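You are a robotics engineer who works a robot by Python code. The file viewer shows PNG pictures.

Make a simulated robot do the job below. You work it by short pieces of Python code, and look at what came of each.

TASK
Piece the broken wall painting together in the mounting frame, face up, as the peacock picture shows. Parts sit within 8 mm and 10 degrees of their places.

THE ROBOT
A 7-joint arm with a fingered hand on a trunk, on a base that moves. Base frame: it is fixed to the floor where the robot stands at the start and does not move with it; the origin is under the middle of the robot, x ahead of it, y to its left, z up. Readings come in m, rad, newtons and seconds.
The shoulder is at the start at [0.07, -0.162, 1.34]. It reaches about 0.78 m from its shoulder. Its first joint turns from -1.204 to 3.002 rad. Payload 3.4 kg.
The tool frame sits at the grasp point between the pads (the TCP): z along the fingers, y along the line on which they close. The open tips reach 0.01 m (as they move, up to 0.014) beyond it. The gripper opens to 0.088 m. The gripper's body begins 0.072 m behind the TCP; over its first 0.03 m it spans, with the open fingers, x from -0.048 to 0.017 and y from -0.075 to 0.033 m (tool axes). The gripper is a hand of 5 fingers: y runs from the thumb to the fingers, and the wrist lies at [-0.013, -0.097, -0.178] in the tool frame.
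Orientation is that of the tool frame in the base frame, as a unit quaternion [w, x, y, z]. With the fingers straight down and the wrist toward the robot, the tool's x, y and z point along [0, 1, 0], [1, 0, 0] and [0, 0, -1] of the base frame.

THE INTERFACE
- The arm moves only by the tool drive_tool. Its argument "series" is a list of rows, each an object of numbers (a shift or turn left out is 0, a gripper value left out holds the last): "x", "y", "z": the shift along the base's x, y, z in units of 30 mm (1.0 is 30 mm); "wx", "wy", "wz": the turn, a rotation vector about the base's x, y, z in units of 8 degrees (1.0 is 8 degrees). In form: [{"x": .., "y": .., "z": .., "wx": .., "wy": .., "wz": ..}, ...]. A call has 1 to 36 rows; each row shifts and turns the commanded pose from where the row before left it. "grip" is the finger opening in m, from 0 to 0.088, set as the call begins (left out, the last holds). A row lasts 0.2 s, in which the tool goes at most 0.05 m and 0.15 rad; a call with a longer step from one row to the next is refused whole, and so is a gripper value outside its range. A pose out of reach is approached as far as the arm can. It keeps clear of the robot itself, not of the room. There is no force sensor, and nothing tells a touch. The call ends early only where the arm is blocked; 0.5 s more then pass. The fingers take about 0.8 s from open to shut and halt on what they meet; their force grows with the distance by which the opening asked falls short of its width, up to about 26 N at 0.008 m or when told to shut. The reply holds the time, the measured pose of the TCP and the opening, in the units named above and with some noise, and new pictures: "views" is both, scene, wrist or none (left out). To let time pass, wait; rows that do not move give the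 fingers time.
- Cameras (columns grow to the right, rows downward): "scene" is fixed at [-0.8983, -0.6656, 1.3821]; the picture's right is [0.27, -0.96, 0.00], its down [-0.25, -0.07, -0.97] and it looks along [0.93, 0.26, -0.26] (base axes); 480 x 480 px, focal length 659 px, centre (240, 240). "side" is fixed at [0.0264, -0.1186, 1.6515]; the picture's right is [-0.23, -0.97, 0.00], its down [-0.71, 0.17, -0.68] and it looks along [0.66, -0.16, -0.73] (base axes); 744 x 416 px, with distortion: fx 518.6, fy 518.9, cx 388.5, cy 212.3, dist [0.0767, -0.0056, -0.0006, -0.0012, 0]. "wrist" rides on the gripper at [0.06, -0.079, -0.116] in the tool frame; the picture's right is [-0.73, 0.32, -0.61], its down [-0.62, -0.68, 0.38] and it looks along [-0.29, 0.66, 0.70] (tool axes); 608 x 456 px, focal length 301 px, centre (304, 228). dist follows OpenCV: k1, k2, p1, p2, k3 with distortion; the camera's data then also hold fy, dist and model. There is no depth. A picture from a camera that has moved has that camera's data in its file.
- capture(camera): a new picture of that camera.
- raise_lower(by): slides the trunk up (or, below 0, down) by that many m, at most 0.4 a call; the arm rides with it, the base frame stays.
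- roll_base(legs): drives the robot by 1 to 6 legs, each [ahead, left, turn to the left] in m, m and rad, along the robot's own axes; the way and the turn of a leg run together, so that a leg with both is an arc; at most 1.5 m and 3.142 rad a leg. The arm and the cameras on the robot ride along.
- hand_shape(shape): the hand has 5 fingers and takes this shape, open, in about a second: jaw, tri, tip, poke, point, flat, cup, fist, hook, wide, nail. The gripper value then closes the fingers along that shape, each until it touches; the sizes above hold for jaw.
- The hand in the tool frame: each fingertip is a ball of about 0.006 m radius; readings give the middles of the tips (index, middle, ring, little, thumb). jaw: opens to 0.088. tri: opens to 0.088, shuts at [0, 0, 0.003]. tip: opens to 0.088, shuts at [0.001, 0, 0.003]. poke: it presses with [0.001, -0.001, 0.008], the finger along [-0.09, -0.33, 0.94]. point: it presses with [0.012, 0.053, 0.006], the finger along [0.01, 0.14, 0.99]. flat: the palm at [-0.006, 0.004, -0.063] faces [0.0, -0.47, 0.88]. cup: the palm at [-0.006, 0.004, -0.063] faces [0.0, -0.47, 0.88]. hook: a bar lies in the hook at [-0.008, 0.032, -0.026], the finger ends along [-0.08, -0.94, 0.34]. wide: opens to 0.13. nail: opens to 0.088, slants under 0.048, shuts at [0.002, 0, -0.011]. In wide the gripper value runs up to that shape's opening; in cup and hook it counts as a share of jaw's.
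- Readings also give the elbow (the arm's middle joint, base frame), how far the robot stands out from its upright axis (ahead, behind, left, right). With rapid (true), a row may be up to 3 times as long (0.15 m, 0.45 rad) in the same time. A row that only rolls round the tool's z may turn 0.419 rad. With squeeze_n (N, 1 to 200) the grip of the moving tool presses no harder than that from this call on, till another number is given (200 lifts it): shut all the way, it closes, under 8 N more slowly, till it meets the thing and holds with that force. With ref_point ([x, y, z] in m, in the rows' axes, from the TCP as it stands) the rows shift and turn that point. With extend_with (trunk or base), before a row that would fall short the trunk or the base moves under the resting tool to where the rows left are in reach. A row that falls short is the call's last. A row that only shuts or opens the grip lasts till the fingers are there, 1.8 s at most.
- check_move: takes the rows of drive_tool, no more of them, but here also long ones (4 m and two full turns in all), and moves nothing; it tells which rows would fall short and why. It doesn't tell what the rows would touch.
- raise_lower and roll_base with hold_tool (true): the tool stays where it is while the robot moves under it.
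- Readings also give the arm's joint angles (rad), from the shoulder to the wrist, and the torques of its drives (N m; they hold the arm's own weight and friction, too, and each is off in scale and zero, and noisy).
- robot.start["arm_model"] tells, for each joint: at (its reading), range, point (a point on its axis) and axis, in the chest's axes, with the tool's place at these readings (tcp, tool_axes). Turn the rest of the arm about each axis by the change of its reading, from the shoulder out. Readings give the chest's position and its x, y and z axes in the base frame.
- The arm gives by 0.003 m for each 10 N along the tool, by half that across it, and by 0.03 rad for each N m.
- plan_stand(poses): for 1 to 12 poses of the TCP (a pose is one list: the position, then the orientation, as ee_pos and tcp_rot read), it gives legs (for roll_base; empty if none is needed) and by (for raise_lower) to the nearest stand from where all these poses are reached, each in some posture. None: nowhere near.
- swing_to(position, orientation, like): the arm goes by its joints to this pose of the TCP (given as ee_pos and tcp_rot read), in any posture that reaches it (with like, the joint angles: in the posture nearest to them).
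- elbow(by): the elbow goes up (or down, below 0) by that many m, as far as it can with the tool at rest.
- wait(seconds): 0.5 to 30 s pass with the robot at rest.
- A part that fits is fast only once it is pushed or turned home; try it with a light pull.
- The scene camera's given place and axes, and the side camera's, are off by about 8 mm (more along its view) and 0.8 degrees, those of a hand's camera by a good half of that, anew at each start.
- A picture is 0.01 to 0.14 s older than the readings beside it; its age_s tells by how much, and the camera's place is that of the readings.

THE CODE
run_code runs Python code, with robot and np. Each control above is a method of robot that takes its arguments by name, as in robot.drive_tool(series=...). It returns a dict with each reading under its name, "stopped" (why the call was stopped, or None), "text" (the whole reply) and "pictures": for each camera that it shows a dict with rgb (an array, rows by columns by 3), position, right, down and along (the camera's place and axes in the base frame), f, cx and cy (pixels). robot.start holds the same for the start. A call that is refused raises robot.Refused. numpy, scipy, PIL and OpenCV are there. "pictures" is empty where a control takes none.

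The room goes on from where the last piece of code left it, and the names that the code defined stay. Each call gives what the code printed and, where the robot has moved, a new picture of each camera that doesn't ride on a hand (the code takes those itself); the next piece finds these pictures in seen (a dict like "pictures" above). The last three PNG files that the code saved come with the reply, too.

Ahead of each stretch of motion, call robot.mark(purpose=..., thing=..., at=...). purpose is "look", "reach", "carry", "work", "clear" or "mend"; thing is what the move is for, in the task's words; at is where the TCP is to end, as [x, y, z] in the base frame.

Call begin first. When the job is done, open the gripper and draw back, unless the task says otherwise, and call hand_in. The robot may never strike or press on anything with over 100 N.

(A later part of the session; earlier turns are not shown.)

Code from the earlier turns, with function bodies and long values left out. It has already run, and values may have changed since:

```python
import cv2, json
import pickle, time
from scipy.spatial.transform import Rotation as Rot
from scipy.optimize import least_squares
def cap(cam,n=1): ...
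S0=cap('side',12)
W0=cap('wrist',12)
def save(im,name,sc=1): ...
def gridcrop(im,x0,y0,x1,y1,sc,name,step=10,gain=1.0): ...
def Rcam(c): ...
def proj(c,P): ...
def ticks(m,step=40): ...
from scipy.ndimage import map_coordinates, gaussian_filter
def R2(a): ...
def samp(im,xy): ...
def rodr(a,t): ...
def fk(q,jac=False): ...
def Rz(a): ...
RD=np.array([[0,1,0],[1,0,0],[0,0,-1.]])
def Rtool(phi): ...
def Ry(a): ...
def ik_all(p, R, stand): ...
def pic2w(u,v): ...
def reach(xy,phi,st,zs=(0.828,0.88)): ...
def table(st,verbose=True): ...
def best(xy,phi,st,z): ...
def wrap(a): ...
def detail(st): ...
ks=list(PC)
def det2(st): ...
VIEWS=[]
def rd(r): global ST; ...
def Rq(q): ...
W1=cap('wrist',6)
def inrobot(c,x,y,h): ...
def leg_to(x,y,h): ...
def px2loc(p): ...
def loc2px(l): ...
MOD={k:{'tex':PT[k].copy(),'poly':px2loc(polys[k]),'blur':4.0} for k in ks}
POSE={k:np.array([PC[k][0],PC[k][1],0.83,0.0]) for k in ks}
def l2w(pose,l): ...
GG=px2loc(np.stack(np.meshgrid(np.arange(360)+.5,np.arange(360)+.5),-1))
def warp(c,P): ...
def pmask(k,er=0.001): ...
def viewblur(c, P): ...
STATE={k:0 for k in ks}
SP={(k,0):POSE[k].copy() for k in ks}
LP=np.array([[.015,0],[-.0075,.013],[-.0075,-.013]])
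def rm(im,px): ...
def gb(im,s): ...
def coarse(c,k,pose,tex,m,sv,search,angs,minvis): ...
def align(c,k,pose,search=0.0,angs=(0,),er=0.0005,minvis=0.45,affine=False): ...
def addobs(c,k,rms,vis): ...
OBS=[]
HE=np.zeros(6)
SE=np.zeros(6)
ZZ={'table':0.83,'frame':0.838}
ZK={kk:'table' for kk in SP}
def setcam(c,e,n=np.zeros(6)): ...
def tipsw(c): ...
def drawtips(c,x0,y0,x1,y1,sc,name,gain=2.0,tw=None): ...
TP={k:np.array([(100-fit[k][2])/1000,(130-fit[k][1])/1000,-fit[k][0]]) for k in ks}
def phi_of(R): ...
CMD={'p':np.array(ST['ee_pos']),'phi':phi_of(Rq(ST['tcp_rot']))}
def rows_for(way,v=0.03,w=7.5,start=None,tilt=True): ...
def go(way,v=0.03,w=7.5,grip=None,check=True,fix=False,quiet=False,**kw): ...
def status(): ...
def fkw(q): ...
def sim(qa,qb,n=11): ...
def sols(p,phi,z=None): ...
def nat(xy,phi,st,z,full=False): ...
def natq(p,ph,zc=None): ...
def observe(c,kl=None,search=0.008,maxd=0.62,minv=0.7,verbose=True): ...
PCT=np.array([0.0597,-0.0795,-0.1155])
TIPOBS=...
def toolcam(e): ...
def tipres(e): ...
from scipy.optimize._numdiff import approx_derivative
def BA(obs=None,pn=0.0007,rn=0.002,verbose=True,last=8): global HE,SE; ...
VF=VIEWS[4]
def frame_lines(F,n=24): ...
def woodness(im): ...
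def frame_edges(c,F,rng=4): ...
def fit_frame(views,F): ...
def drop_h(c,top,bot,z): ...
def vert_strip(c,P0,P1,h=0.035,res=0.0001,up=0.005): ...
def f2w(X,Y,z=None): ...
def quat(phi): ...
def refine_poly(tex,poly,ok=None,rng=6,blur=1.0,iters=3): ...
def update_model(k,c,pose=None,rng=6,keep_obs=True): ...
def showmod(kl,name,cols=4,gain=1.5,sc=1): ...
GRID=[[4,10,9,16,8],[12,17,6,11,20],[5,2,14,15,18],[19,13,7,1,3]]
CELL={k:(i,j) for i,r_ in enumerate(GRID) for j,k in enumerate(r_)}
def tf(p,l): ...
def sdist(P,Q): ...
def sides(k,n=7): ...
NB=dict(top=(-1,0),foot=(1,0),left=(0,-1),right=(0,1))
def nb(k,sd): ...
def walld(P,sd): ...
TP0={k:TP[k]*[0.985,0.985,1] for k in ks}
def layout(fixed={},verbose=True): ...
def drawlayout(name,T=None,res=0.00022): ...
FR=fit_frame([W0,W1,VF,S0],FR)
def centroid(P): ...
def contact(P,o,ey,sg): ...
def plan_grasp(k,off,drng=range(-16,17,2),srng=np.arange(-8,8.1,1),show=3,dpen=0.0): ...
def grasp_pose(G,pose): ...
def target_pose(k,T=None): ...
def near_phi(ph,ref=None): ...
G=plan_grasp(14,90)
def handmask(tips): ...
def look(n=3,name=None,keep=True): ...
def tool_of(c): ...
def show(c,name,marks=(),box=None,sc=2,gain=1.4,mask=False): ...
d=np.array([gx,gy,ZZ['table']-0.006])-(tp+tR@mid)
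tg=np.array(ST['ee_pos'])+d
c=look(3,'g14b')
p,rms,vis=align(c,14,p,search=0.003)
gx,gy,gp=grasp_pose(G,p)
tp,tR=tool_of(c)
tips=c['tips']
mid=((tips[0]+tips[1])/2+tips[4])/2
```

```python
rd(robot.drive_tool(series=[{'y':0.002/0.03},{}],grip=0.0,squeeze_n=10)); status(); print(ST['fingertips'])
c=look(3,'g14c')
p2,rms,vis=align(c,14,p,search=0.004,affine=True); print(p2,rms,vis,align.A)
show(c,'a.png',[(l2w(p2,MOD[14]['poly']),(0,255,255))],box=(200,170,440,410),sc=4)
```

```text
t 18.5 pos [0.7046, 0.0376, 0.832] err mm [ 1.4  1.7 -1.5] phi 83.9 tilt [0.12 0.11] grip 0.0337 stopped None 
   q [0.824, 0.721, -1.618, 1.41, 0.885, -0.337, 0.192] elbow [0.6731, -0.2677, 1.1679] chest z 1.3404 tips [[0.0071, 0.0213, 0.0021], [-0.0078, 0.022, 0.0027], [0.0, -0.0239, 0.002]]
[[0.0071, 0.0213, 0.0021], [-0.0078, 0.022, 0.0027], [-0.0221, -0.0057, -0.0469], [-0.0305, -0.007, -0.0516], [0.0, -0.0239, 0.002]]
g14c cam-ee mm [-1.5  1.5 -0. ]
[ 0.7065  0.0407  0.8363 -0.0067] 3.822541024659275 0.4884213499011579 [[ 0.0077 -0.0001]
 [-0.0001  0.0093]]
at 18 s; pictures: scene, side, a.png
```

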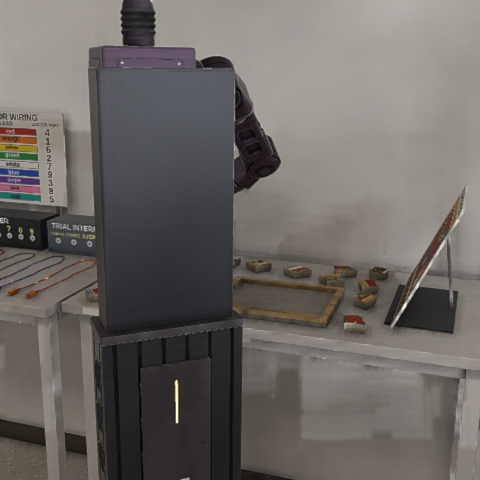

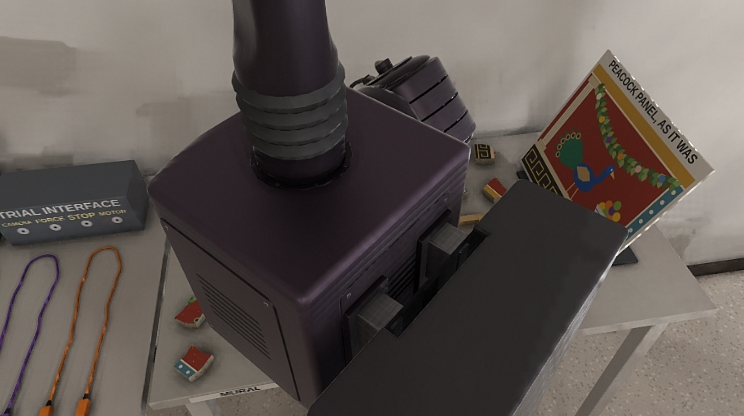

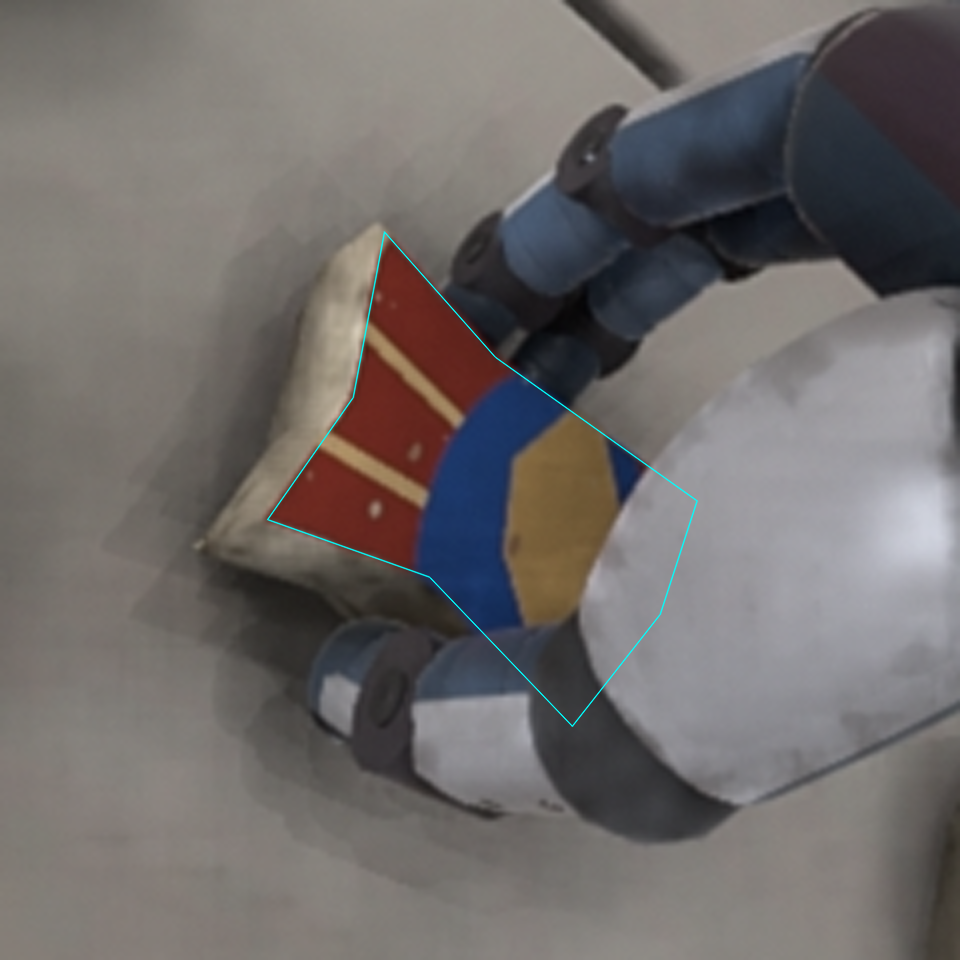

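```python
byname={c['name']:c for c in VIEWS}
update_model(16,byname['h14']); MOD[16]['tex'],MOD[16]['poly'],MOD[16]['blur'],MOD[16]['ok']=MOD[16]['hist'][-1] if False else (MOD[16]['tex'],MOD[16]['poly'],MOD[16]['blur'],MOD[16]['ok'])
OBS=[o for o in OBS if o['c'] is S0]
for c in VIEWS:
    if 'tips' in c and c['name'].startswith('g'): c['hmask']=handmask(c['tips'])
    observe(c,[k for k in ks if not(k==14 and c['name']=='g14c')],search=0.004,minv=0.5,verbose=False)
BA(pn=0.001,rn=0.002,last=0 or 10)
for c in VIEWS:
    tp,tR=tool_of(c); print(c['name'],'true-ee',np.round((tp-c['tcp'])*1000,1),'true-cam',np.round((tp-(c['rawcam'][0]-c['R']@PCT))*1000,1),len([o for o in OBS if o['c'] is c]))
```

```text
cost 66.3 rms 0.3088774715537684 HE [-4.5181 -4.0154  3.1192 -9.7399  3.2581 -3.9263] sd [0.311  0.3264 0.9677 1.4089 1.2974 1.3833]
SE [ 1.2179  4.6384 -1.012   1.5296 -1.6672  5.1179] z [0.8376 0.8456] [0.0008 0.01  ] tips [ 1.1 -0.7 -0.1 -1.  -0.   0.2 -1.   0.9 -0.5 -0.1 -0.5  0.4]
side world mm [-0.1 -0.  -0. ] mrad [ 0.1 -0.1 -0.1]
w0 world mm [-0.8 -0.5 -0.2] mrad [ 0.7 -1.   0.9]
w1 world mm [-0.6 -0.6  0.8] mrad [ 0.2 -0.3  0.6]
stand world mm [0.3 0.6 1.1] mrad [-0.9  1.3  0.9]
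h5 world mm [ 1.1  0.9 -0.8] mrad [1.2 0.4 1.4]
frame1 world mm [-0.5 -2.   1.4] mrad [0.2 0.  0.4]
h14 world mm [ 0.3  1.3 -0.2] mrad [-0.8  0.  -1. ]
g14a world mm [ 0.3  0.3 -0.9] mrad [-0.4 -1.7 -0.9]
g14b world mm [ 0.3  0.1 -0.7] mrad [-0.2 -0.1 -1. ]
g14c world mm [-0.1 -0.1 -0.4] mrad [ 0.4  0.1 -0.6]
w0 true-ee [-1.8 -0.5 -0.7] true-cam [-0.4 -0.6  0. ] 2
w1 true-ee [-1.2 -0.9  0.8] true-cam [ 0.1 -0.5  1.1] 9
stand true-ee [1.  0.6 0.6] true-cam [-0.6  0.8  1.5] 7
h5 true-ee [ 0.5  0.5 -0.2] true-cam [ 2.1  0.4 -1. ] 5
frame1 true-ee [ 0.4 -2.1  0.7] true-cam [-1.5 -2.2  2. ] 7
h14 true-ee [-0.3  2.1 -1.2] true-cam [0.9 0.1 0.5] 4
g14a true-ee [-0.2  0.7 -1.6] true-cam [ 0.5 -0.1 -0.5] 4
g14b true-ee [ 0.6  0.7 -1.9] true-cam [ 0.2 -0.6  0.5] 3
g14c true-ee [-0.9  0.5 -0.5] true-cam [ 0.6 -0.9 -0.5] 2
at 18 s; pictures: none, as the robot has not moved
```

```python
from scipy.sparse import csr_matrix, diags
EOBS=[]; TH=0.021; HELD=None
def prism_mask(c,k,pose,m):
    T=l2w(pose,MOD[k]['poly']); B=T-[0,0,TH]
    if (((np.r_[T,B]-c['position'])@c['along'])<0.02).any(): return
    t=np.round(proj(c,T)).astype(np.int32); b=np.round(proj(c,B)).astype(np.int32)
    if np.abs(t).max()>5000 or np.abs(b).max()>5000: return
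    cv2.fillPoly(m,[t],1)
    for i in range(len(t)): cv2.fillConvexPoly(m,np.array([t[i-1],t[i],b[i],b[i-1]]),1)
def frame_local(F,li,t):
    inn=li<4; sd=li%4; w_=np.where(inn,0,F[5])
    X=np.where(sd==0,F[3]+w_,np.where(sd==1,-F[3]-w_,t*F[3])); Y=np.where(sd==2,F[4]+w_,np.where(sd==3,-F[4]-w_,t*F[4]))
    return np.c_[np.c_[X,Y]@R2(F[2]).T+F[:2],np.full(len(X),F[6])]
def observe_frame(c,rng=4):
    global EOBS
    EOBS=[e for e in EOBS if e['c'] is not c]
    keep=c.get('hmask')
    if c is not S0:
        m=keep.copy()
        for k in ks:
            if POSE[k] is not None and c.get('usepieces',True): prism_mask(c,k,POSE[k],m)
        c['hmask']=m
    E=frame_edges(c,FR,rng); c['hmask']=keep
    if len(E)>2: EOBS.append(dict(c=c,li=np.array([e[1] for e in E]),t=np.linspace(-.9,.9,24)[[e[2] for e in E]],uv=np.array([e[3] for e in E]),n=np.array([e[4] for e in E])))
    return len(E)
def BA(pn=0.001,rn=0.0016,verbose=True,last=2,its=4):
    global HE,SE,FR
    vs=[]
    for o in OBS+EOBS:
        if not any(o['c'] is v for v in vs): vs.append(o['c'])
    vs.sort(key=lambda v:-1 if v is S0 else [id(x) for x in VIEWS].index(id(v)))
    keys=sorted({(o['k'],o['st']) for o in OBS}); ki={k:i for i,k in enumerate(keys)}
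    nv=len(vs); o1=21; o2=o1+6*nv; inf=np.array([ZK[k]=='frame' for k in keys])
    x0=np.r_[HE,SE,ZZ['table'],ZZ['frame'],FR,np.concatenate([v.get('n',np.zeros(6)) for v in vs]),np.concatenate([SP[k][[0,1,3]] for k in keys])]
    D=[];rows=[];cols=[];n=0
    for i,v in enumerate(vs):
        oo=[o for o in OBS if o['c'] is v]; ee=[e for e in EOBS if e['c'] is v]
        idx=np.array([ki[(o['k'],o['st'])] for o in oo],int); base=list(range(21))+list(range(o1+6*i,o1+6*i+6))
        for j in idx:
            cc=base+[o2+3*j,o2+3*j+1,o2+3*j+2]
            for a in range(6): rows+=[n]*len(cc); cols+=cc; n+=1
        if ee:
            for a in range(len(ee[0]['t'])): rows+=[n]*len(base); cols+=base; n+=1
        D.append((idx,np.array([o['uv'] for o in oo]),np.array([o['sig']*(0.25 if o['vis']>0.8 else 0.35) for o in oo]),ee[0] if ee else None))
    b=n; npri=13+2*len(TIPOBS)
    for a in range(npri): rows+=[n]*21; cols+=list(range(21)); n+=1
    for a in range(6*nv): rows.append(n); cols.append(o1+a); n+=1
    S=csr_matrix((np.ones(len(rows)),(rows,cols)),shape=(n,len(x0)))
    def f(x):
        pk=x[o2:].reshape(-1,3); cs,sn=np.cos(pk[:,2:]),np.sin(pk[:,2:])
        PW=np.stack([pk[:,:1]+cs*LP[:,0]-sn*LP[:,1],pk[:,1:2]+sn*LP[:,0]+cs*LP[:,1],np.repeat(np.where(inf,x[13],x[12])[:,None],3,1)],-1); out=[]
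        for i,v in enumerate(vs):
            setcam(v,x[6:12] if v is S0 else x[:6],x[o1+6*i:o1+6*i+6]); idx,uv,sg,e=D[i]
            if len(idx): out.append(((proj(v,PW[idx])-uv)/sg[:,None,None]).ravel())
            if e: out.append(((proj(v,frame_local(x[14:21],e['li'],e['t']))-e['uv'])*e['n']).sum(1)/0.6)
        out+=[x[:3]/0.005,x[3:6]/0.008,x[6:9]/0.008,x[9:12]/0.012,[(x[13]-x[12]-0.010)/0.001],tipres(x[:6]),(x[o1:o2].reshape(-1,6)/([pn]*3+[rn]*3)).ravel()]
        return np.concatenate(out)
    x=x0.copy()
    for it in range(its):
        r=f(x); J=approx_derivative(f,x,method='2-point',abs_step=1e-6,sparsity=S,f0=r)
        w=np.ones(len(r)); w[:b]=1/(1+(r[:b]/(2 if it else 30))**2)
        H=(J.T@diags(w)@J).toarray(); d=-np.linalg.solve(H,J.T@(w*r)); x+=d
        if it>0 and np.abs(d).max()<5e-5: break
    r=f(x)
    HE=x[:6].copy(); SE=x[6:12].copy(); ZZ['table']=x[12]; ZZ['frame']=x[13]; FR=x[14:21].copy()
    for i,v in enumerate(vs): v['n']=x[o1+6*i:o1+6*i+6].copy()
    for kk in keys:
        p=x[o2+3*ki[kk]:o2+3*ki[kk]+3]; SP[kk]=np.array([p[0],p[1],ZZ[ZK[kk]],p[2]])
        if kk[1]==STATE[kk[0]] and POSE[kk[0]] is not None: POSE[kk[0]]=SP[kk].copy()
    if verbose:
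        print('BA rms %.2f'%np.sqrt(np.mean(r[:b]**2)),'HE',np.round(HE*1000,1),'z',x[12:14],'FR',FR)
        for v in vs[-last:]: print('  ',v['name'],'mm',np.round(v['raw'][1].T@v['n'][:3]*1000,1),'mrad',np.round(v['raw'][1].T@v['n'][3:]*1000,1),'pieces',[o['k'] for o in OBS if o['c'] is v],'edges',sum(len(e['t']) for e in EOBS if e['c'] is v))
for v in (W0,W1,VF,S0): observe_frame(v)
ZZ['frame']=ZZ['table']+0.01
t=time.time(); BA(); print(time.time()-t)
def target_pose(k,T=None):
    T=TP[k] if T is None else T
    return np.r_[f2w(T[0],T[1],ZZ['frame']),T[2]+FR[2]]
def take(k,c,guess):
    "piece k is now in the hand; c: view with the piece still on its support"
    global HELD
    p,rms,vis=align(c,k,guess,search=0.004,angs=(-6,-3,0,3,6),minvis=0.3); tp,tR=tool_of(c)
    HELD=dict(k=k,o=tR.T@(p[:3]-tp),R=tR.T@Rz(p[3]),c=c); POSE[k]=None; STATE[k]+=1
    tips=(c['tips'][[0,1,4]]-HELD['o'])@HELD['R']
    print('held',k,'rms %.1f vis %.2f'%(rms,vis),'moved',np.round((p-guess)*[1000,1000,1000,57.3],1),'tip depth mm',np.round(-tips[:,2]*1000,1),'tip gap',np.round(sdist(tips[:,:2],MOD[k]['poly'])*1000-6,1))
def held_pose(c):
    tp,tR=tool_of(c); R=tR@HELD['R']; return np.r_[tp+tR@HELD['o'],np.arctan2(R[1,0],R[0,0])]
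def tool_for(pose):
    "tool position and phi that put the held piece at pose, with the tool upright"
    a=np.arctan2((RD@HELD['R'])[1,0],(RD@HELD['R'])[0,0]); ph=np.degrees(pose[3]-a); return pose[:3]-Rtool(ph)@HELD['o'],ph
c=byname['g14c']; g=POSE[14].copy(); take(14,c,g)
```

```text
BA rms 0.26 HE [-4.5 -4.   3.1 -9.8  3.3 -4. ] z [0.8376 0.8476] FR [ 0.5991 -0.3395 -0.047   0.0989  0.1286  0.0164  0.8379]
   g14b mm [ 0.3  0.1 -0.6] mrad [-0.   0.  -0.8] pieces [14, 16, 17] edges 0
   g14c mm [-0.1 -0.2 -0.3] mrad [ 0.3  0.1 -0.4] pieces [16, 17] edges 0
0.45450901985168457
held 14 rms 3.7 vis 0.48 moved [ 0.4  3.2  0.  -0.2] tip depth mm [8.2 8.8 8.1] tip gap [-3.  -2.9  3.6]
at 18 s; pictures: none, as the robot has not moved
```

```python
tg,ph=tool_for(target_pose(14)); print(tg,ph)
robot.mark(purpose='carry',thing="fragment with the peacock's body",at=[float(x) for x in tg])
rd(robot.raise_lower(by=0.10)); CMD['p']=CMD['p']+[0,0,0.1]; status()
ok=go([(0.62,-0.2,0.92,87),(tg[0],tg[1],tg[2]+0.03,near_phi(ph))])
def look_held(name,n=3):
    c=look(n,name); k=HELD['k']; hp=held_pose(c)
    p,rms,vis=align(c,k,hp,search=0.003,minvis=0.3,affine=True); A=align.A.copy()
    print('in hand: shift',np.round((p-hp)*[1000,1000,1000,57.3],2),'affine',np.round(A.ravel()[[0,3,1]],3),'rms %.1f vis %.2f'%(rms,vis))
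    c['handonly']=c['hmask'].copy(); m=np.zeros_like(c['hmask']); prism_mask(c,k,hp,m); c['hmask']=c['hmask']|cv2.dilate(m,np.ones((7,7),np.uint8))
    return c
if ok:
    c=look_held('p14a'); observe(c,search=0.004,minv=0.6); observe_frame(c,5); BA()
    def marks_frame(): return [(np.array([f2w(a*(FR[3]+w_),b*(FR[4]+w_)) for a,b in seg]),(255,255,0)) for w_ in (0,FR[5]) for seg in [[(1,t_),(1,t_+.25)] for t_ in np.arange(-1,1,.25)]+[[(-1,t_),(-1,t_+.25)] for t_ in np.arange(-1,1,.25)]+[[(t_,1),(t_+.25,1)] for t_ in np.arange(-1,1,.25)]+[[(t_,-1),(t_+.25,-1)] for t_ in np.arange(-1,1,.25)]]
    show(c,'a.png',marks_frame()+[(l2w(held_pose(c),MOD[14]['poly']),(0,255,255)),(l2w(target_pose(14),MOD[14]['poly']),(0,255,0))])
    print((target_pose(14)-held_pose(c))*[1000,1000,1000,57.3])
```

```text
[ 0.5716 -0.3399  0.8416] 90.15699755870966
t 20.2 pos [0.7042, 0.0361, 0.9322] err mm [ 1.   0.2 -1.3] phi 83.9 tilt [0.12 0.11] grip 0.0285 stopped None 
   q [0.833, 0.721, -1.634, 1.414, 0.876, -0.332, 0.211] elbow [0.6773, -0.2676, 1.2695] chest z 1.4388 tips [[0.0066, 0.0191, 0.0025], [-0.0074, 0.0213, 0.003], [-0.0003, -0.022, 0.0032]]
t 24.3 pos [0.5715, -0.3401, 0.8719] err mm [-0.1 -0.2  0.3] phi 90.1 tilt [0.34 0.11] grip 0.0294 stopped None 
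   q [-0.475, 1.169, -0.859, 1.44, 0.236, 0.365, 0.211] elbow [0.551, -0.4806, 1.305] chest z 1.4399 tips [[0.0066, 0.0191, 0.0025], [-0.0074, 0.0213, 0.003], [0.0, -0.0218, 0.0015]]
p14a cam-ee mm [-1.2  1.7 -1.9]
in hand: shift [-0.11 -1.22  0.    0.84] affine [-0.046 -0.023 -0.019] rms 3.8 vis 0.44
p14a 15 [-0.97  5.08  0.   -0.41] 4.2 1.0 [-0.005 -0.002  0.   ]
p14a 16 [-0.81  6.11  0.    0.09] 6.7 1.0 [-0.03  -0.044  0.003]
p14a 18 [-1.3   6.    0.   -0.22] 10.7 1.0 [ 0.002  0.014 -0.006]
p14a 19 [-1.41  5.11  0.   -0.1 ] 3.5 1.0 [ 0.006  0.009 -0.002]
p14a 20 [-2.06  6.71  0.    0.14] 10.9 1.0 [-0.06  -0.031 -0.039]
BA rms 0.32 HE [-4.6 -4.2  2.2 -8.9  3.  -4.8] z [0.8384 0.8484] FR [ 0.5982 -0.3393 -0.048   0.0988  0.1285  0.0165  0.8386]
   g14c mm [-0.1  0.2 -0.2] mrad [ 0.2  0.1 -0.4] pieces [16, 17] edges 0
   p14a mm [ 0.7 -2.  -0.6] mrad [0.8 0.7 0.8] pieces [15, 16, 18, 19, 20] edges 27
[ -0.8937   1.8586 -27.8749   0.0911]
at 24 s; pictures: scene, side, a.png
```

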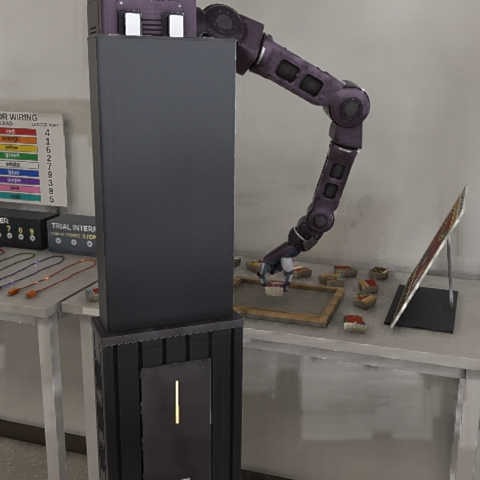

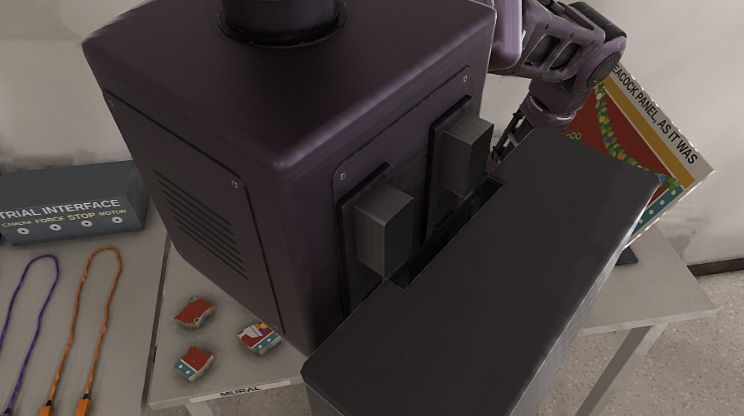

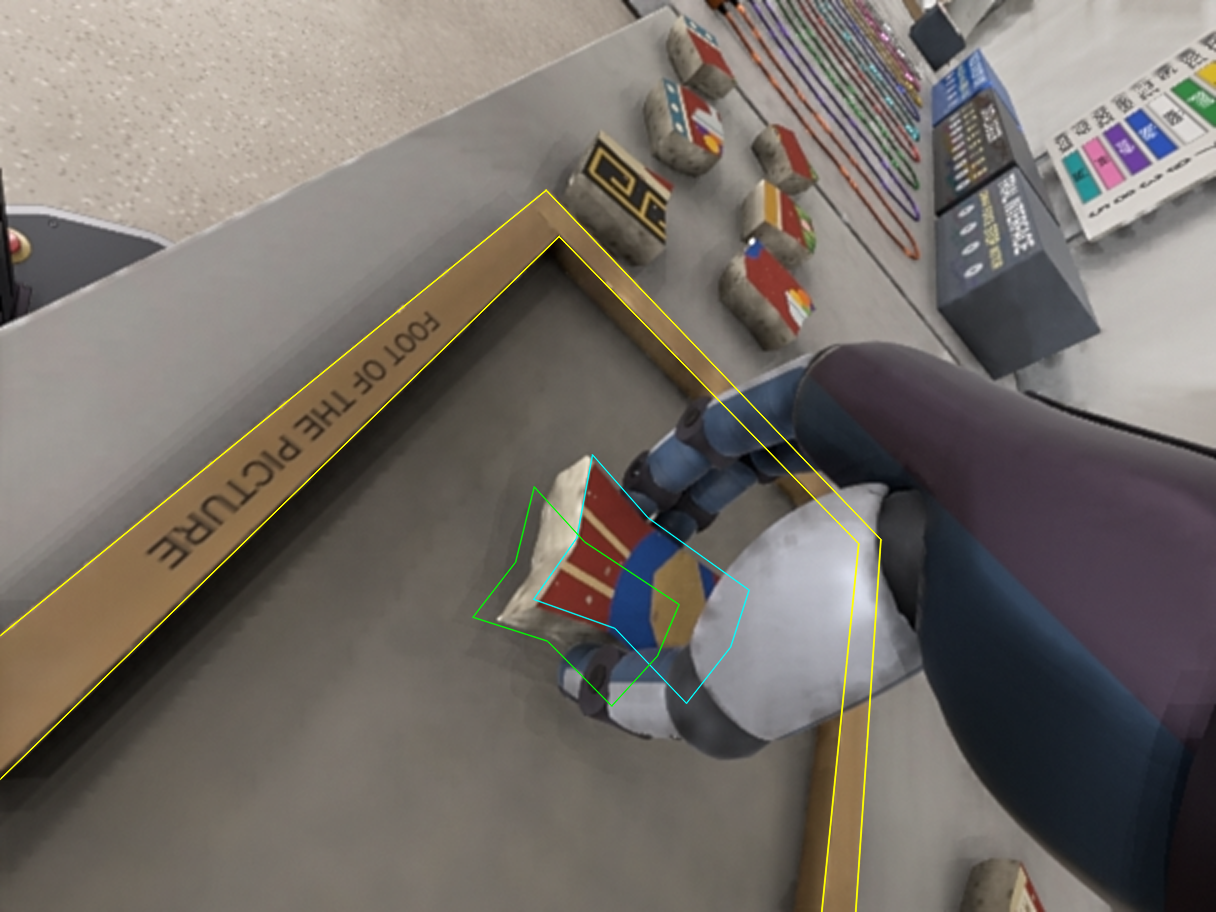

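```python
def visible_pts(c,k,pose,mask):
    m=pmask(k,0.002)[::12,::12]; L=GG[::12,::12][m]; uv=proj(c,l2w(pose,L)).astype(int)
    ok=(uv[:,0]>0)&(uv[:,0]<608)&(uv[:,1]>0)&(uv[:,1]<456); L=L[ok];uv=uv[ok]
    return L[mask[uv[:,1],uv[:,0]]==0]
AFF=np.linalg.inv(np.c_[LP,np.ones(3)])
def align6(c,k,pose,pri=(0.003,0.08)):
    "6-dof pose of the held piece in the tool frame"
    keep=c['hmask']; c['hmask']=c.get('handonly',keep)
    p,rms,vis=align(c,k,pose,search=0.003,angs=(-3,0,3),minvis=0.25,affine=True)
    L=visible_pts(c,k,p,c['hmask']); uv=proj(c,np.c_[L,np.ones(len(L))]@AFF@align.pts); c['hmask']=keep
    def f(x):
        R=Rot.from_rotvec([x[4],x[5],0]).as_matrix()@Rz(x[3])
        return np.r_[((proj(c,np.c_[L,np.zeros(len(L))]@R.T+x[:3])-uv)/0.1/np.sqrt(len(L)/6)).ravel(),(x[2]-pose[2])/pri[0],x[4:]/pri[1]]
    x=least_squares(f,np.r_[p,0,0],x_scale=[.001,.001,.001,.02,.02,.02]).x
    R=Rot.from_rotvec([x[4],x[5],0]).as_matrix()@Rz(x[3]); tp,tR=tool_of(c)
    return tR.T@(x[:3]-tp),tR.T@R,rms,vis
def tiltof(R): return np.round(np.degrees(R[:2,2]),1)
c0=byname['g14c']; c=VIEWS[-1]
for v in (byname['g14a'],byname['g14b']):
    pz=SP[(14,0)]; o,R,rms,vis=align6(v,14,pz); tp,tR=tool_of(v); print(v['name'],(tp+tR@o-pz[:3])*1000,tiltof(tR@R),rms,vis)
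for v in (c0,c):
    o,R,rms,vis=align6(v,14,held_pose(v)); tips=(v['tips'][[0,1,4]]-o)@R
    print(v['name'],o*1000,HELD['o']*1000,tiltof(R),rms,vis,'depth',-tips[:,2]*1000,'gap',sdist(tips[:,:2],MOD[14]['poly'])*1000-6)
show(c,'a.png',[(l2w(held_pose(c),MOD[14]['poly']),(0,255,255))],box=(200,170,440,410),sc=4)
```

```text
g14a [ 0.2381  0.2256 -0.4311] [-0.1  0.2] 3.154471361081153 0.6637955379836205
g14b [ 0.1979  0.1273 -0.2242] [-0.1  0.1] 3.301412172231326 0.6587122281841288
g14c [-1.2529  1.16   -6.2884] [-1.4105  1.4665 -6.0926] [-0.1  0.1] 3.700095568129704 0.48178480655182154 depth [8.3906 8.9513 8.3158] gap [-2.6355 -2.5826  3.3004]
p14a [-2.1497  1.0222 -4.7838] [-1.4105  1.4665 -6.0926] [-2.6  1.2] 3.6691849901745135 0.44069471900593055 depth [7.2941 7.1085 6.8533] gap [-4.2758 -3.074   1.1215]
at 24 s; pictures: a.png
```

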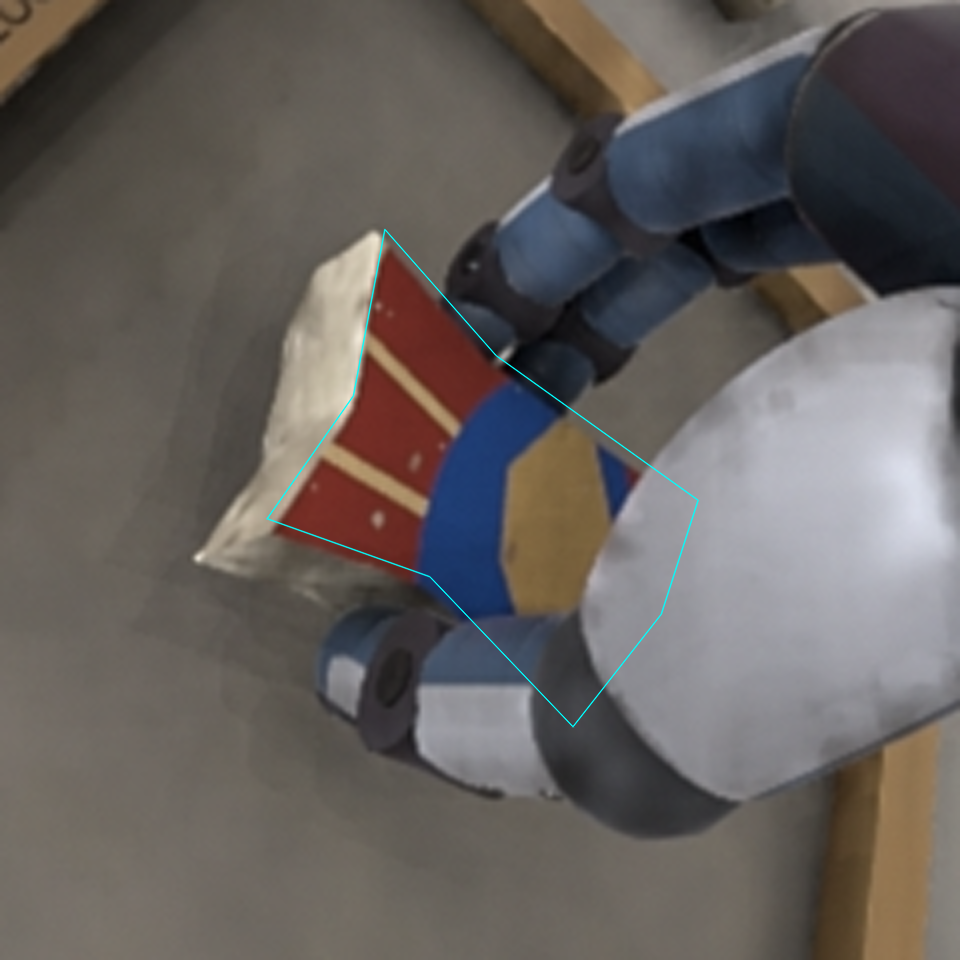

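```python
C2=cap('scene',6)
gridcrop(C2['rgb'],250,250,305,310,16,'a.png',step=5,gain=1.7)
tp,tR=tool_of(c); drawtips(c,270,230,370,370,7,'b.png',gain=1.8,tw=tp+c['tips']@tR.T)
print(proj(C2,tp+c['tips'][[0,1,4]]@tR.T),proj(C2,l2w(held_pose(c),MOD[14]['poly'])))
```

```text
[311.3215 259.7147] [289.2505 208.0031]
[330.3666 272.1244] [422.566  294.8705]
[295.3225 336.3986] [177.2578 744.7905]
[[265.4425 287.3695]
 [265.8953 285.6494]
 [282.7158 287.5967]] [[268.3963 278.8274]
 [275.8433 279.7679]
 [283.1302 281.6419]
 [279.2131 284.6106]
 [279.8531 287.5131]
 [272.3927 286.4364]
 [262.4828 286.3454]
 [266.2528 283.7388]]
at 24 s; pictures: a.png, b.png
```

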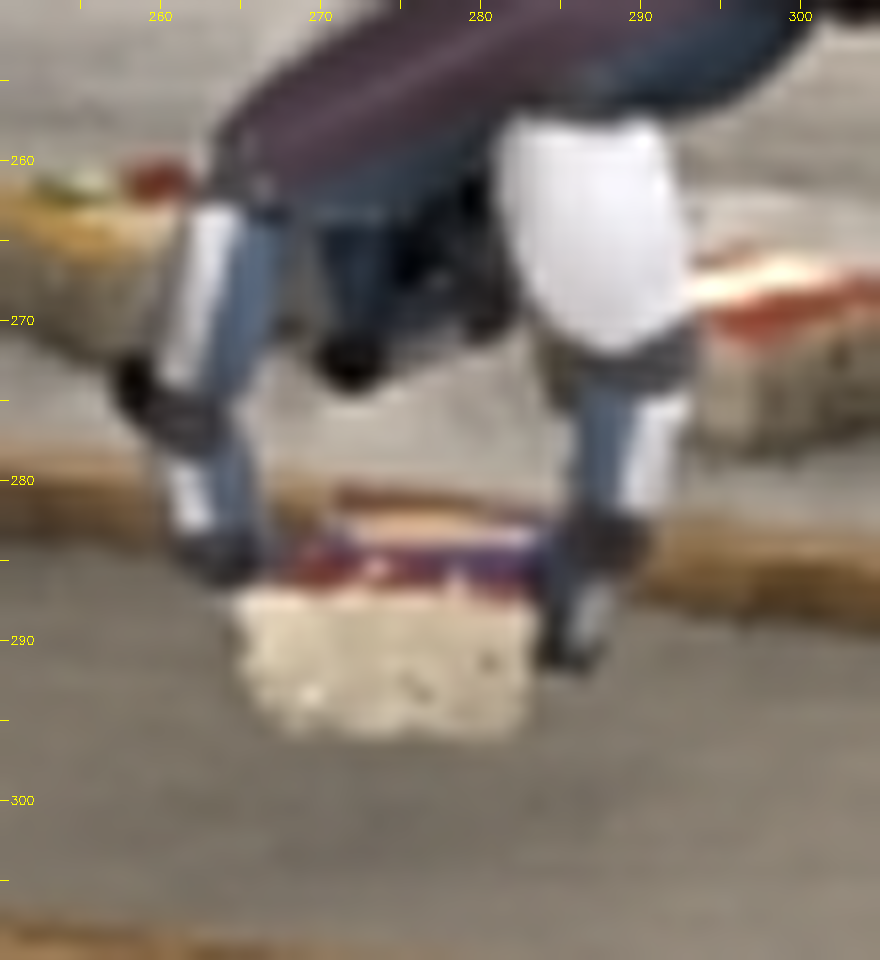

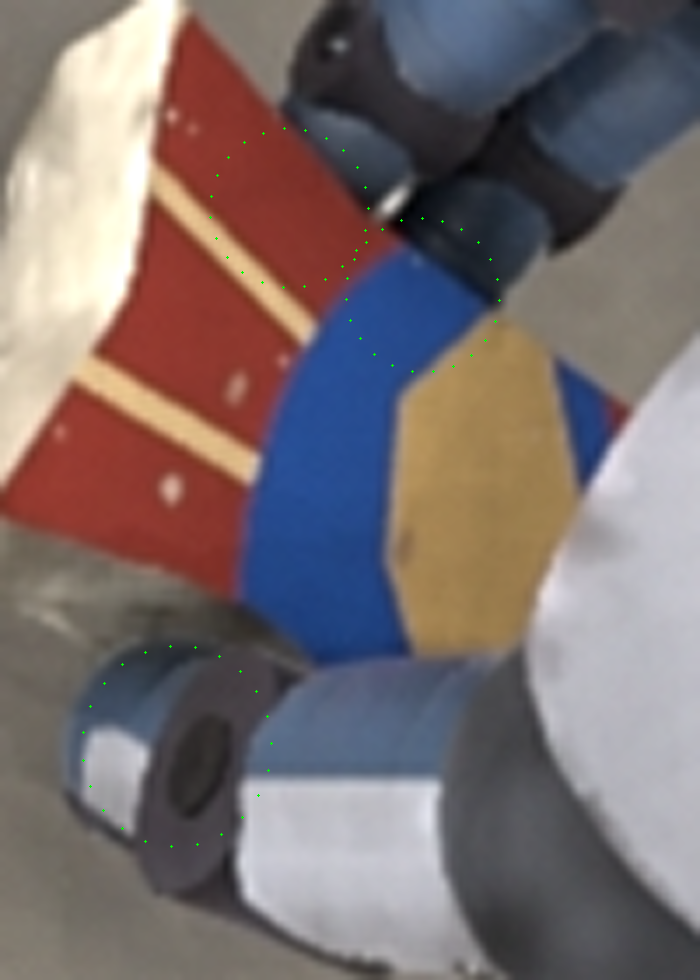

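```python
TIPOBS=[(P,uv,sg if sg<1 else 4.0) for P,uv,sg in TIPOBS]
CONT=[]
def add_contact(c,k,o,R):
    tc=toolcam(HE); Rc=Rcam(tc); CONT.append((Rc@(o-tc['position']),Rc@R,c['tips'][[0,1,4]].copy(),MOD[k]['poly'].copy()))
def tipres(e):
    c=toolcam(e); out=[(proj(c,np.array(P))-uv)/sg for P,uv,sg in TIPOBS]; Rc=Rcam(c); r=[]
    for oc,Rk,tips,poly in CONT:
        t=(tips-(c['position']+Rc.T@oc))@(Rc.T@Rk); g=sdist(t[:,:2],poly)*1000-6; r.append(((g[0]+g[1])/2-g[2])/1.2)
    return np.concatenate(out+[r])
add_contact(c,14,o,R)
import inspect
def frame_edges(c,F,rng=4):
    E=[]; wd=gb(woodness(c['rgb']).astype(np.float32),0.5); lum=gb(c['rgb'].mean(-1).astype(np.float32),0.5); H,W=wd.shape
    for li,(nm,P,N) in enumerate(frame_lines(F)):
        for j,p in enumerate(P):
            if (p-c['position'])@c['along']<0.05: continue
            side=(c['position']-p)@N
            uv=proj(c,p); d=proj(c,p+np.cross(N,[0,0,1])*0.001)-uv; d/=np.linalg.norm(d); n=np.array([-d[1],d[0]])
            if n@(proj(c,p+N*0.001)-uv)<0: n=-n
            if not(8<uv[0]<W-8 and 8<uv[1]<H-8): continue
            if c.get('hmask') is not None and c['hmask'][max(0,int(uv[1])-5):int(uv[1])+6,max(0,int(uv[0])-5):int(uv[0])+6].any(): continue
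            wtop=abs((proj(c,p-N*F[5])-uv)@n); wside=(proj(c,p-[0,0,0.012])-uv)@n
            r_=min(rng,wtop*0.6)
            if side>-0.003:
                if li>=4 or wside<4.5: continue
                r_=min(r_,wside*0.6)
            if r_<2.2: continue
            ts=np.arange(-r_,r_+.01,.2); pts=uv+ts[:,None,None]*n+np.arange(-3,4)[None,:,None]*d
            sm=lambda im: map_coordinates(im,[pts[...,1]-.5,pts[...,0]-.5],order=1).mean(1)
            pr=sm(wd); hi,lo=pr[:4].mean(),pr[-4:].mean()
            if hi>90 or hi<20: continue
            if side>-0.003:
                pr=sm(lum); hi,lo=pr[:4].mean(),pr[-4:].mean()
                if hi-lo<0.2*hi: continue
            elif hi-lo<18: continue
            t=ts[0]+np.clip((pr-lo)/(hi-lo),0,1)[:-1].sum()*.2
            E.append((c,li,j,uv+t*n,n))
    return E
src=None
_old=BA
class _L(list):
    def __len__(s): return list.__len__(s)
def BA(pn=0.0012,rn=0.0016,verbose=True,last=2,its=4):
    global HE,SE,FR
    vs=[]
    for o in OBS+EOBS:
        if not any(o['c'] is v for v in vs): vs.append(o['c'])
    vs.sort(key=lambda v:-1 if v is S0 else [id(x) for x in VIEWS].index(id(v)))
    keys=sorted({(o['k'],o['st']) for o in OBS}); ki={k:i for i,k in enumerate(keys)}
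    nv=len(vs); o1=21; o2=o1+6*nv; inf=np.array([ZK[k]=='frame' for k in keys])
    x0=np.r_[HE,SE,ZZ['table'],ZZ['frame'],FR,np.concatenate([v.get('n',np.zeros(6)) for v in vs]),np.concatenate([SP[k][[0,1,3]] for k in keys])]
    D=[];rows=[];cols=[];n=0
    for i,v in enumerate(vs):
        oo=[o for o in OBS if o['c'] is v]; ee=[e for e in EOBS if e['c'] is v]
        idx=np.array([ki[(o['k'],o['st'])] for o in oo],int); base=list(range(21))+list(range(o1+6*i,o1+6*i+6))
        for j in idx:
            cc=base+[o2+3*j,o2+3*j+1,o2+3*j+2]
            for a in range(6): rows+=[n]*len(cc); cols+=cc; n+=1
        if ee:
            for a in range(len(ee[0]['t'])): rows+=[n]*len(base); cols+=base; n+=1
        D.append((idx,np.array([o['uv'] for o in oo]),np.array([o['sig']*(0.2 if o['vis']>0.8 else 0.3) for o in oo]),ee[0] if ee else None))
    b=n; npri=13+len(tipres(HE))
    for a in range(npri): rows+=[n]*21; cols+=list(range(21)); n+=1
    for a in range(6*nv): rows.append(n); cols.append(o1+a); n+=1
    S=csr_matrix((np.ones(len(rows)),(rows,cols)),shape=(n,len(x0)))
    def f(x):
        pk=x[o2:].reshape(-1,3); cs,sn=np.cos(pk[:,2:]),np.sin(pk[:,2:])
        PW=np.stack([pk[:,:1]+cs*LP[:,0]-sn*LP[:,1],pk[:,1:2]+sn*LP[:,0]+cs*LP[:,1],np.repeat(np.where(inf,x[13],x[12])[:,None],3,1)],-1); out=[]
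        for i,v in enumerate(vs):
            setcam(v,x[6:12] if v is S0 else x[:6],x[o1+6*i:o1+6*i+6]); idx,uv,sg,e=D[i]
            if len(idx): out.append(((proj(v,PW[idx])-uv)/sg[:,None,None]).ravel())
            if e: out.append(((proj(v,frame_local(x[14:21],e['li'],e['t']))-e['uv'])*e['n']).sum(1)/0.6)
        out+=[x[:3]/0.005,x[3:6]/0.008,x[6:9]/0.008,x[9:12]/0.012,[(x[13]-x[12]-0.010)/0.001],tipres(x[:6]),(x[o1:o2].reshape(-1,6)/([pn]*3+[rn]*3)).ravel()]
        return np.concatenate(out)
    x=x0.copy()
    for it in range(its):
        r=f(x); J=approx_derivative(f,x,method='2-point',abs_step=1e-6,sparsity=S,f0=r)
        w=np.ones(len(r)); w[:b]=1/(1+(r[:b]/(2 if it else 30))**2)
        H=(J.T@diags(w)@J).toarray(); d=-np.linalg.solve(H,J.T@(w*r)); x+=d
        if it>0 and np.abs(d).max()<5e-5: break
    r=f(x)
    HE=x[:6].copy(); SE=x[6:12].copy(); ZZ['table']=x[12]; ZZ['frame']=x[13]; FR=x[14:21].copy()
    for i,v in enumerate(vs): v['n']=x[o1+6*i:o1+6*i+6].copy()
    for v in VIEWS:
        if 'n' not in v: setcam(v,HE)
    for kk in keys:
        p=x[o2+3*ki[kk]:o2+3*ki[kk]+3]; SP[kk]=np.array([p[0],p[1],ZZ[ZK[kk]],p[2]])
        if kk[1]==STATE[kk[0]] and POSE[kk[0]] is not None: POSE[kk[0]]=SP[kk].copy()
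    if verbose:
        print('BA rms %.2f'%np.sqrt(np.mean(r[:b]**2)),'HE',np.round(HE*1000,1),'z',x[12:14],'FR',FR,'contact',np.round(tipres(HE)[12:][-4:],1))
        for v in vs[-last:]: print('  ',v['name'],'mm',np.round(v['raw'][1].T@v['n'][:3]*1000,1),'mrad',np.round(v['raw'][1].T@v['n'][3:]*1000,1),'pieces',[o['k'] for o in OBS if o['c'] is v],'edges',sum(len(e['t']) for e in EOBS if e['c'] is v))
for it in range(2):
    for v in (W0,W1,VF,S0,c): observe_frame(v)
    BA(last=12,verbose=it==1)
print(np.round(tipres(HE),1))
o,R,rms,vis=align6(c,14,held_pose(c)); HELD['o'],HELD['R']=o,R
tips=(c['tips'][[0,1,4]]-o)@R; print(o,'depth',-tips[:,2]*1000,'gap',sdist(tips[:,:2],MOD[14]['poly'])*1000-6)
print((target_pose(14)-held_pose(c))*[1000,1000,1000,57.3])
```

```text
BA rms 0.37 HE [-4.9 -4.3  0.3 -8.1  2.3 -5.1] z [0.8393 0.8493] FR [ 0.597  -0.3399 -0.0497  0.0986  0.1285  0.0169  0.8394] contact [-1.7]
   side mm [-0.1  0.  -0. ] mrad [ 0.1 -0.  -0. ] pieces [1, 2, 3, 4, 5, 6, 7, 8, 9, 10, 11, 12, 13, 14, 15, 16, 17, 18, 19, 20] edges 96
   w0 mm [-2.  -1.3  0.2] mrad [ 0.7 -0.3  1.2] pieces [10, 11] edges 167
   w1 mm [-0.5 -1.5  1.1] mrad [ 0.3 -0.7  0.4] pieces [3, 4, 5, 6, 7, 8, 9, 10, 13] edges 98
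   stand mm [0.6 0.2 1.4] mrad [-0.3  1.2  0.7] pieces [1, 2, 3, 4, 5, 6, 12] edges 0
   h5 mm [ 1.4  0.5 -0.8] mrad [1.  0.3 1. ] pieces [1, 2, 3, 4, 5] edges 0
   frame1 mm [-0.8 -1.5  1.4] mrad [0.2 0.  0.4] pieces [3, 5, 13, 14, 15, 16, 19] edges 115
   h14 mm [ 0.5  2.3 -0.3] mrad [-0.7  0.  -0.9] pieces [1, 14, 16, 17] edges 0
   g14a mm [ 0.4  1.3 -1.1] mrad [-0.7 -1.6 -0.9] pieces [12, 14, 16, 17] edges 0
   g14b mm [ 0.4  1.1 -0.8] mrad [-0.4 -0.1 -1. ] pieces [14, 16, 17] edges 0
   g14c mm [-0.   0.9 -0.5] mrad [ 0.1  0.1 -0.6] pieces [16, 17] edges 0
   p14a mm [ 0.3 -2.  -0.8] mrad [0.3 0.2 0.4] pieces [15, 16, 18, 19, 20] edges 46
[ 1.1 -0.4 -0.4 -1.1  0.4 -0.8 -0.8  0.9 -0.7 -0.5  0.1 -0.5 -1.7]
[-0.0014 -0.0003 -0.006 ] depth [8.489  8.3139 8.0586] gap [-2.8236 -1.8066 -0.3372]
[ -1.6224   2.976  -26.7483  -1.2275]
at 24 s; pictures: none, as the robot has not moved
```

```python
CSIG=0.5
def tipres(e):
    c=toolcam(e); out=[(proj(c,np.array(P))-uv)/sg for P,uv,sg in TIPOBS]; Rc=Rcam(c); r=[]
    for oc,Rk,tips,poly in CONT:
        t=(tips-(c['position']+Rc.T@oc))@(Rc.T@Rk); g=sdist(t[:,:2],poly)*1000-6; r.append(((g[0]+g[1])/2-g[2])/CSIG)
    return np.concatenate(out+[r])
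BA(); o,R,rms,vis=align6(c,14,held_pose(c)); HELD['o'],HELD['R']=o,R
def rel(way,v=0.012,w=5,grip=None,tail=0,**kw):
    "relative waypoints (dx,dy,dz,dphi) from the commanded pose"
    rows,_=rows_for(way,v,w,start=np.zeros(4)); rows+=[{}]*tail
    t=robot.check_move(series=rows)['text']
    if not t.startswith('every row is in reach'): print('CHECK:',t); return False
    if grip is not None: kw['grip']=float(grip)
    p0=np.array(ST['ee_pos']); rd(robot.drive_tool(series=rows,**kw)); CMD['p']=p0+way[-1][:3]; CMD['phi']+=way[-1][3]; status(); return True
def delta_to(c,pose,hp=None):
    hp=held_pose(c) if hp is None else hp; tp,tR=tool_of(c); da=np.radians(wrap(np.degrees(pose[3]-hp[3])))
    return np.r_[pose[:3]+Rz(da)@(tp-hp[:3])-tp,np.degrees(da)]
d=delta_to(c,target_pose(14)); print(d)
rel([(d[0],d[1],d[2]+0.012,d[3]),tuple(d)],v=0.008)
def look_held(name,n=3,upd=True):
    c=look(n,name); k=HELD['k']; c['handonly']=c['hmask'].copy(); m=np.zeros_like(c['hmask']); prism_mask(c,k,held_pose(c),m); c['hmask']=c['hmask']|cv2.dilate(m,np.ones((9,9),np.uint8))
    observe(c,search=0.005,minv=0.55,verbose=False); observe_frame(c,5); BA(verbose=False,its=3); observe_frame(c,3.5); BA(last=1,its=2)
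    o,R,rms,vis=align6(c,k,held_pose(c)); tips=(c['tips'][[0,1,4]]-o)@R
    print('in hand: moved',np.round((o-HELD['o'])*1000,1),'tilt',tiltof(R),'rms %.1f vis %.2f'%(rms,vis),'depth',np.round(-tips[:,2]*1000,1),'gap',np.round(sdist(tips[:,:2],MOD[k]['poly'])*1000-6,1))
    if upd: HELD['o'],HELD['R']=o,R
    tp,tR=tool_of(c); print('to target',np.round((target_pose(k)-held_pose(c))*[1000,1000,1000,0],1)[:3],round(wrap(np.degrees(target_pose(k)[3]-held_pose(c)[3])),1),'world tilt',tiltof(tR@R))
    return c
c=look_held('p14b')
def show_place(c,k,name='a.png',hp=None,**kw):
    hp=held_pose(c) if hp is None else hp
    mk=marks_frame()+[(l2w(POSE[j],MOD[j]['poly']),(255,0,255)) for j in ks if j!=k and POSE[j] is not None]+[(l2w(hp,MOD[k]['poly']),(0,255,255)),(l2w(target_pose(k),MOD[k]['poly']),(0,255,0))]
    show(c,name,mk,**kw)
show_place(c,14)
```

```text
BA rms 0.38 HE [-5.  -4.4 -0.7 -7.7  2.1 -5.5] z [0.84 0.85] FR [ 0.5964 -0.3402 -0.0503  0.0986  0.1284  0.0169  0.8401] contact [-1.]
   g14c mm [-0.   1.  -0.4] mrad [ 0.1  0.1 -0.6] pieces [16, 17] edges 0
   p14a mm [ 0.1 -1.6 -0.8] mrad [0.3 0.1 0.4] pieces [15, 16, 18, 19, 20] edges 46
[-0.0016  0.003  -0.0267 -1.2899]
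t 25.6 pos [0.5704, -0.335, 0.8466] err mm [0.5 2.1 1.4] phi 89.1 tilt [0.46 0.34] grip 0.029 stopped None 
   q [-0.391, 1.084, -0.918, 1.318, 0.19, 0.396, 0.246] elbow [0.5413, -0.4724, 1.2838] chest z 1.4399 tips [[0.0066, 0.0191, 0.0025], [-0.0074, 0.0213, 0.003], [0.0, -0.0218, 0.0015]]
p14b cam-ee mm [-0.7  0.5 -1.3]
BA rms 0.40 HE [-5.  -4.4 -0.7 -7.9  2.2 -5.4] z [0.84 0.85] FR [ 0.5963 -0.3402 -0.0503  0.0986  0.1284  0.0169  0.8402] contact [-1.]
   p14b mm [-0.2 -0.5 -0.3] mrad [-0.  -0.2 -0.8] pieces [15, 16, 18, 19] edges 42
in hand: moved [0.1 0.3 0.3] tilt [-1.2  1. ] rms 3.5 vis 0.46 depth [8.7 8.9 8.3] gap [-2.4 -1.4 -0.8]
to target [-0.3 -2.9 -1.7] -0.2 world tilt [0.9 0.7]
at 26 s; pictures: scene, side, a.png
```

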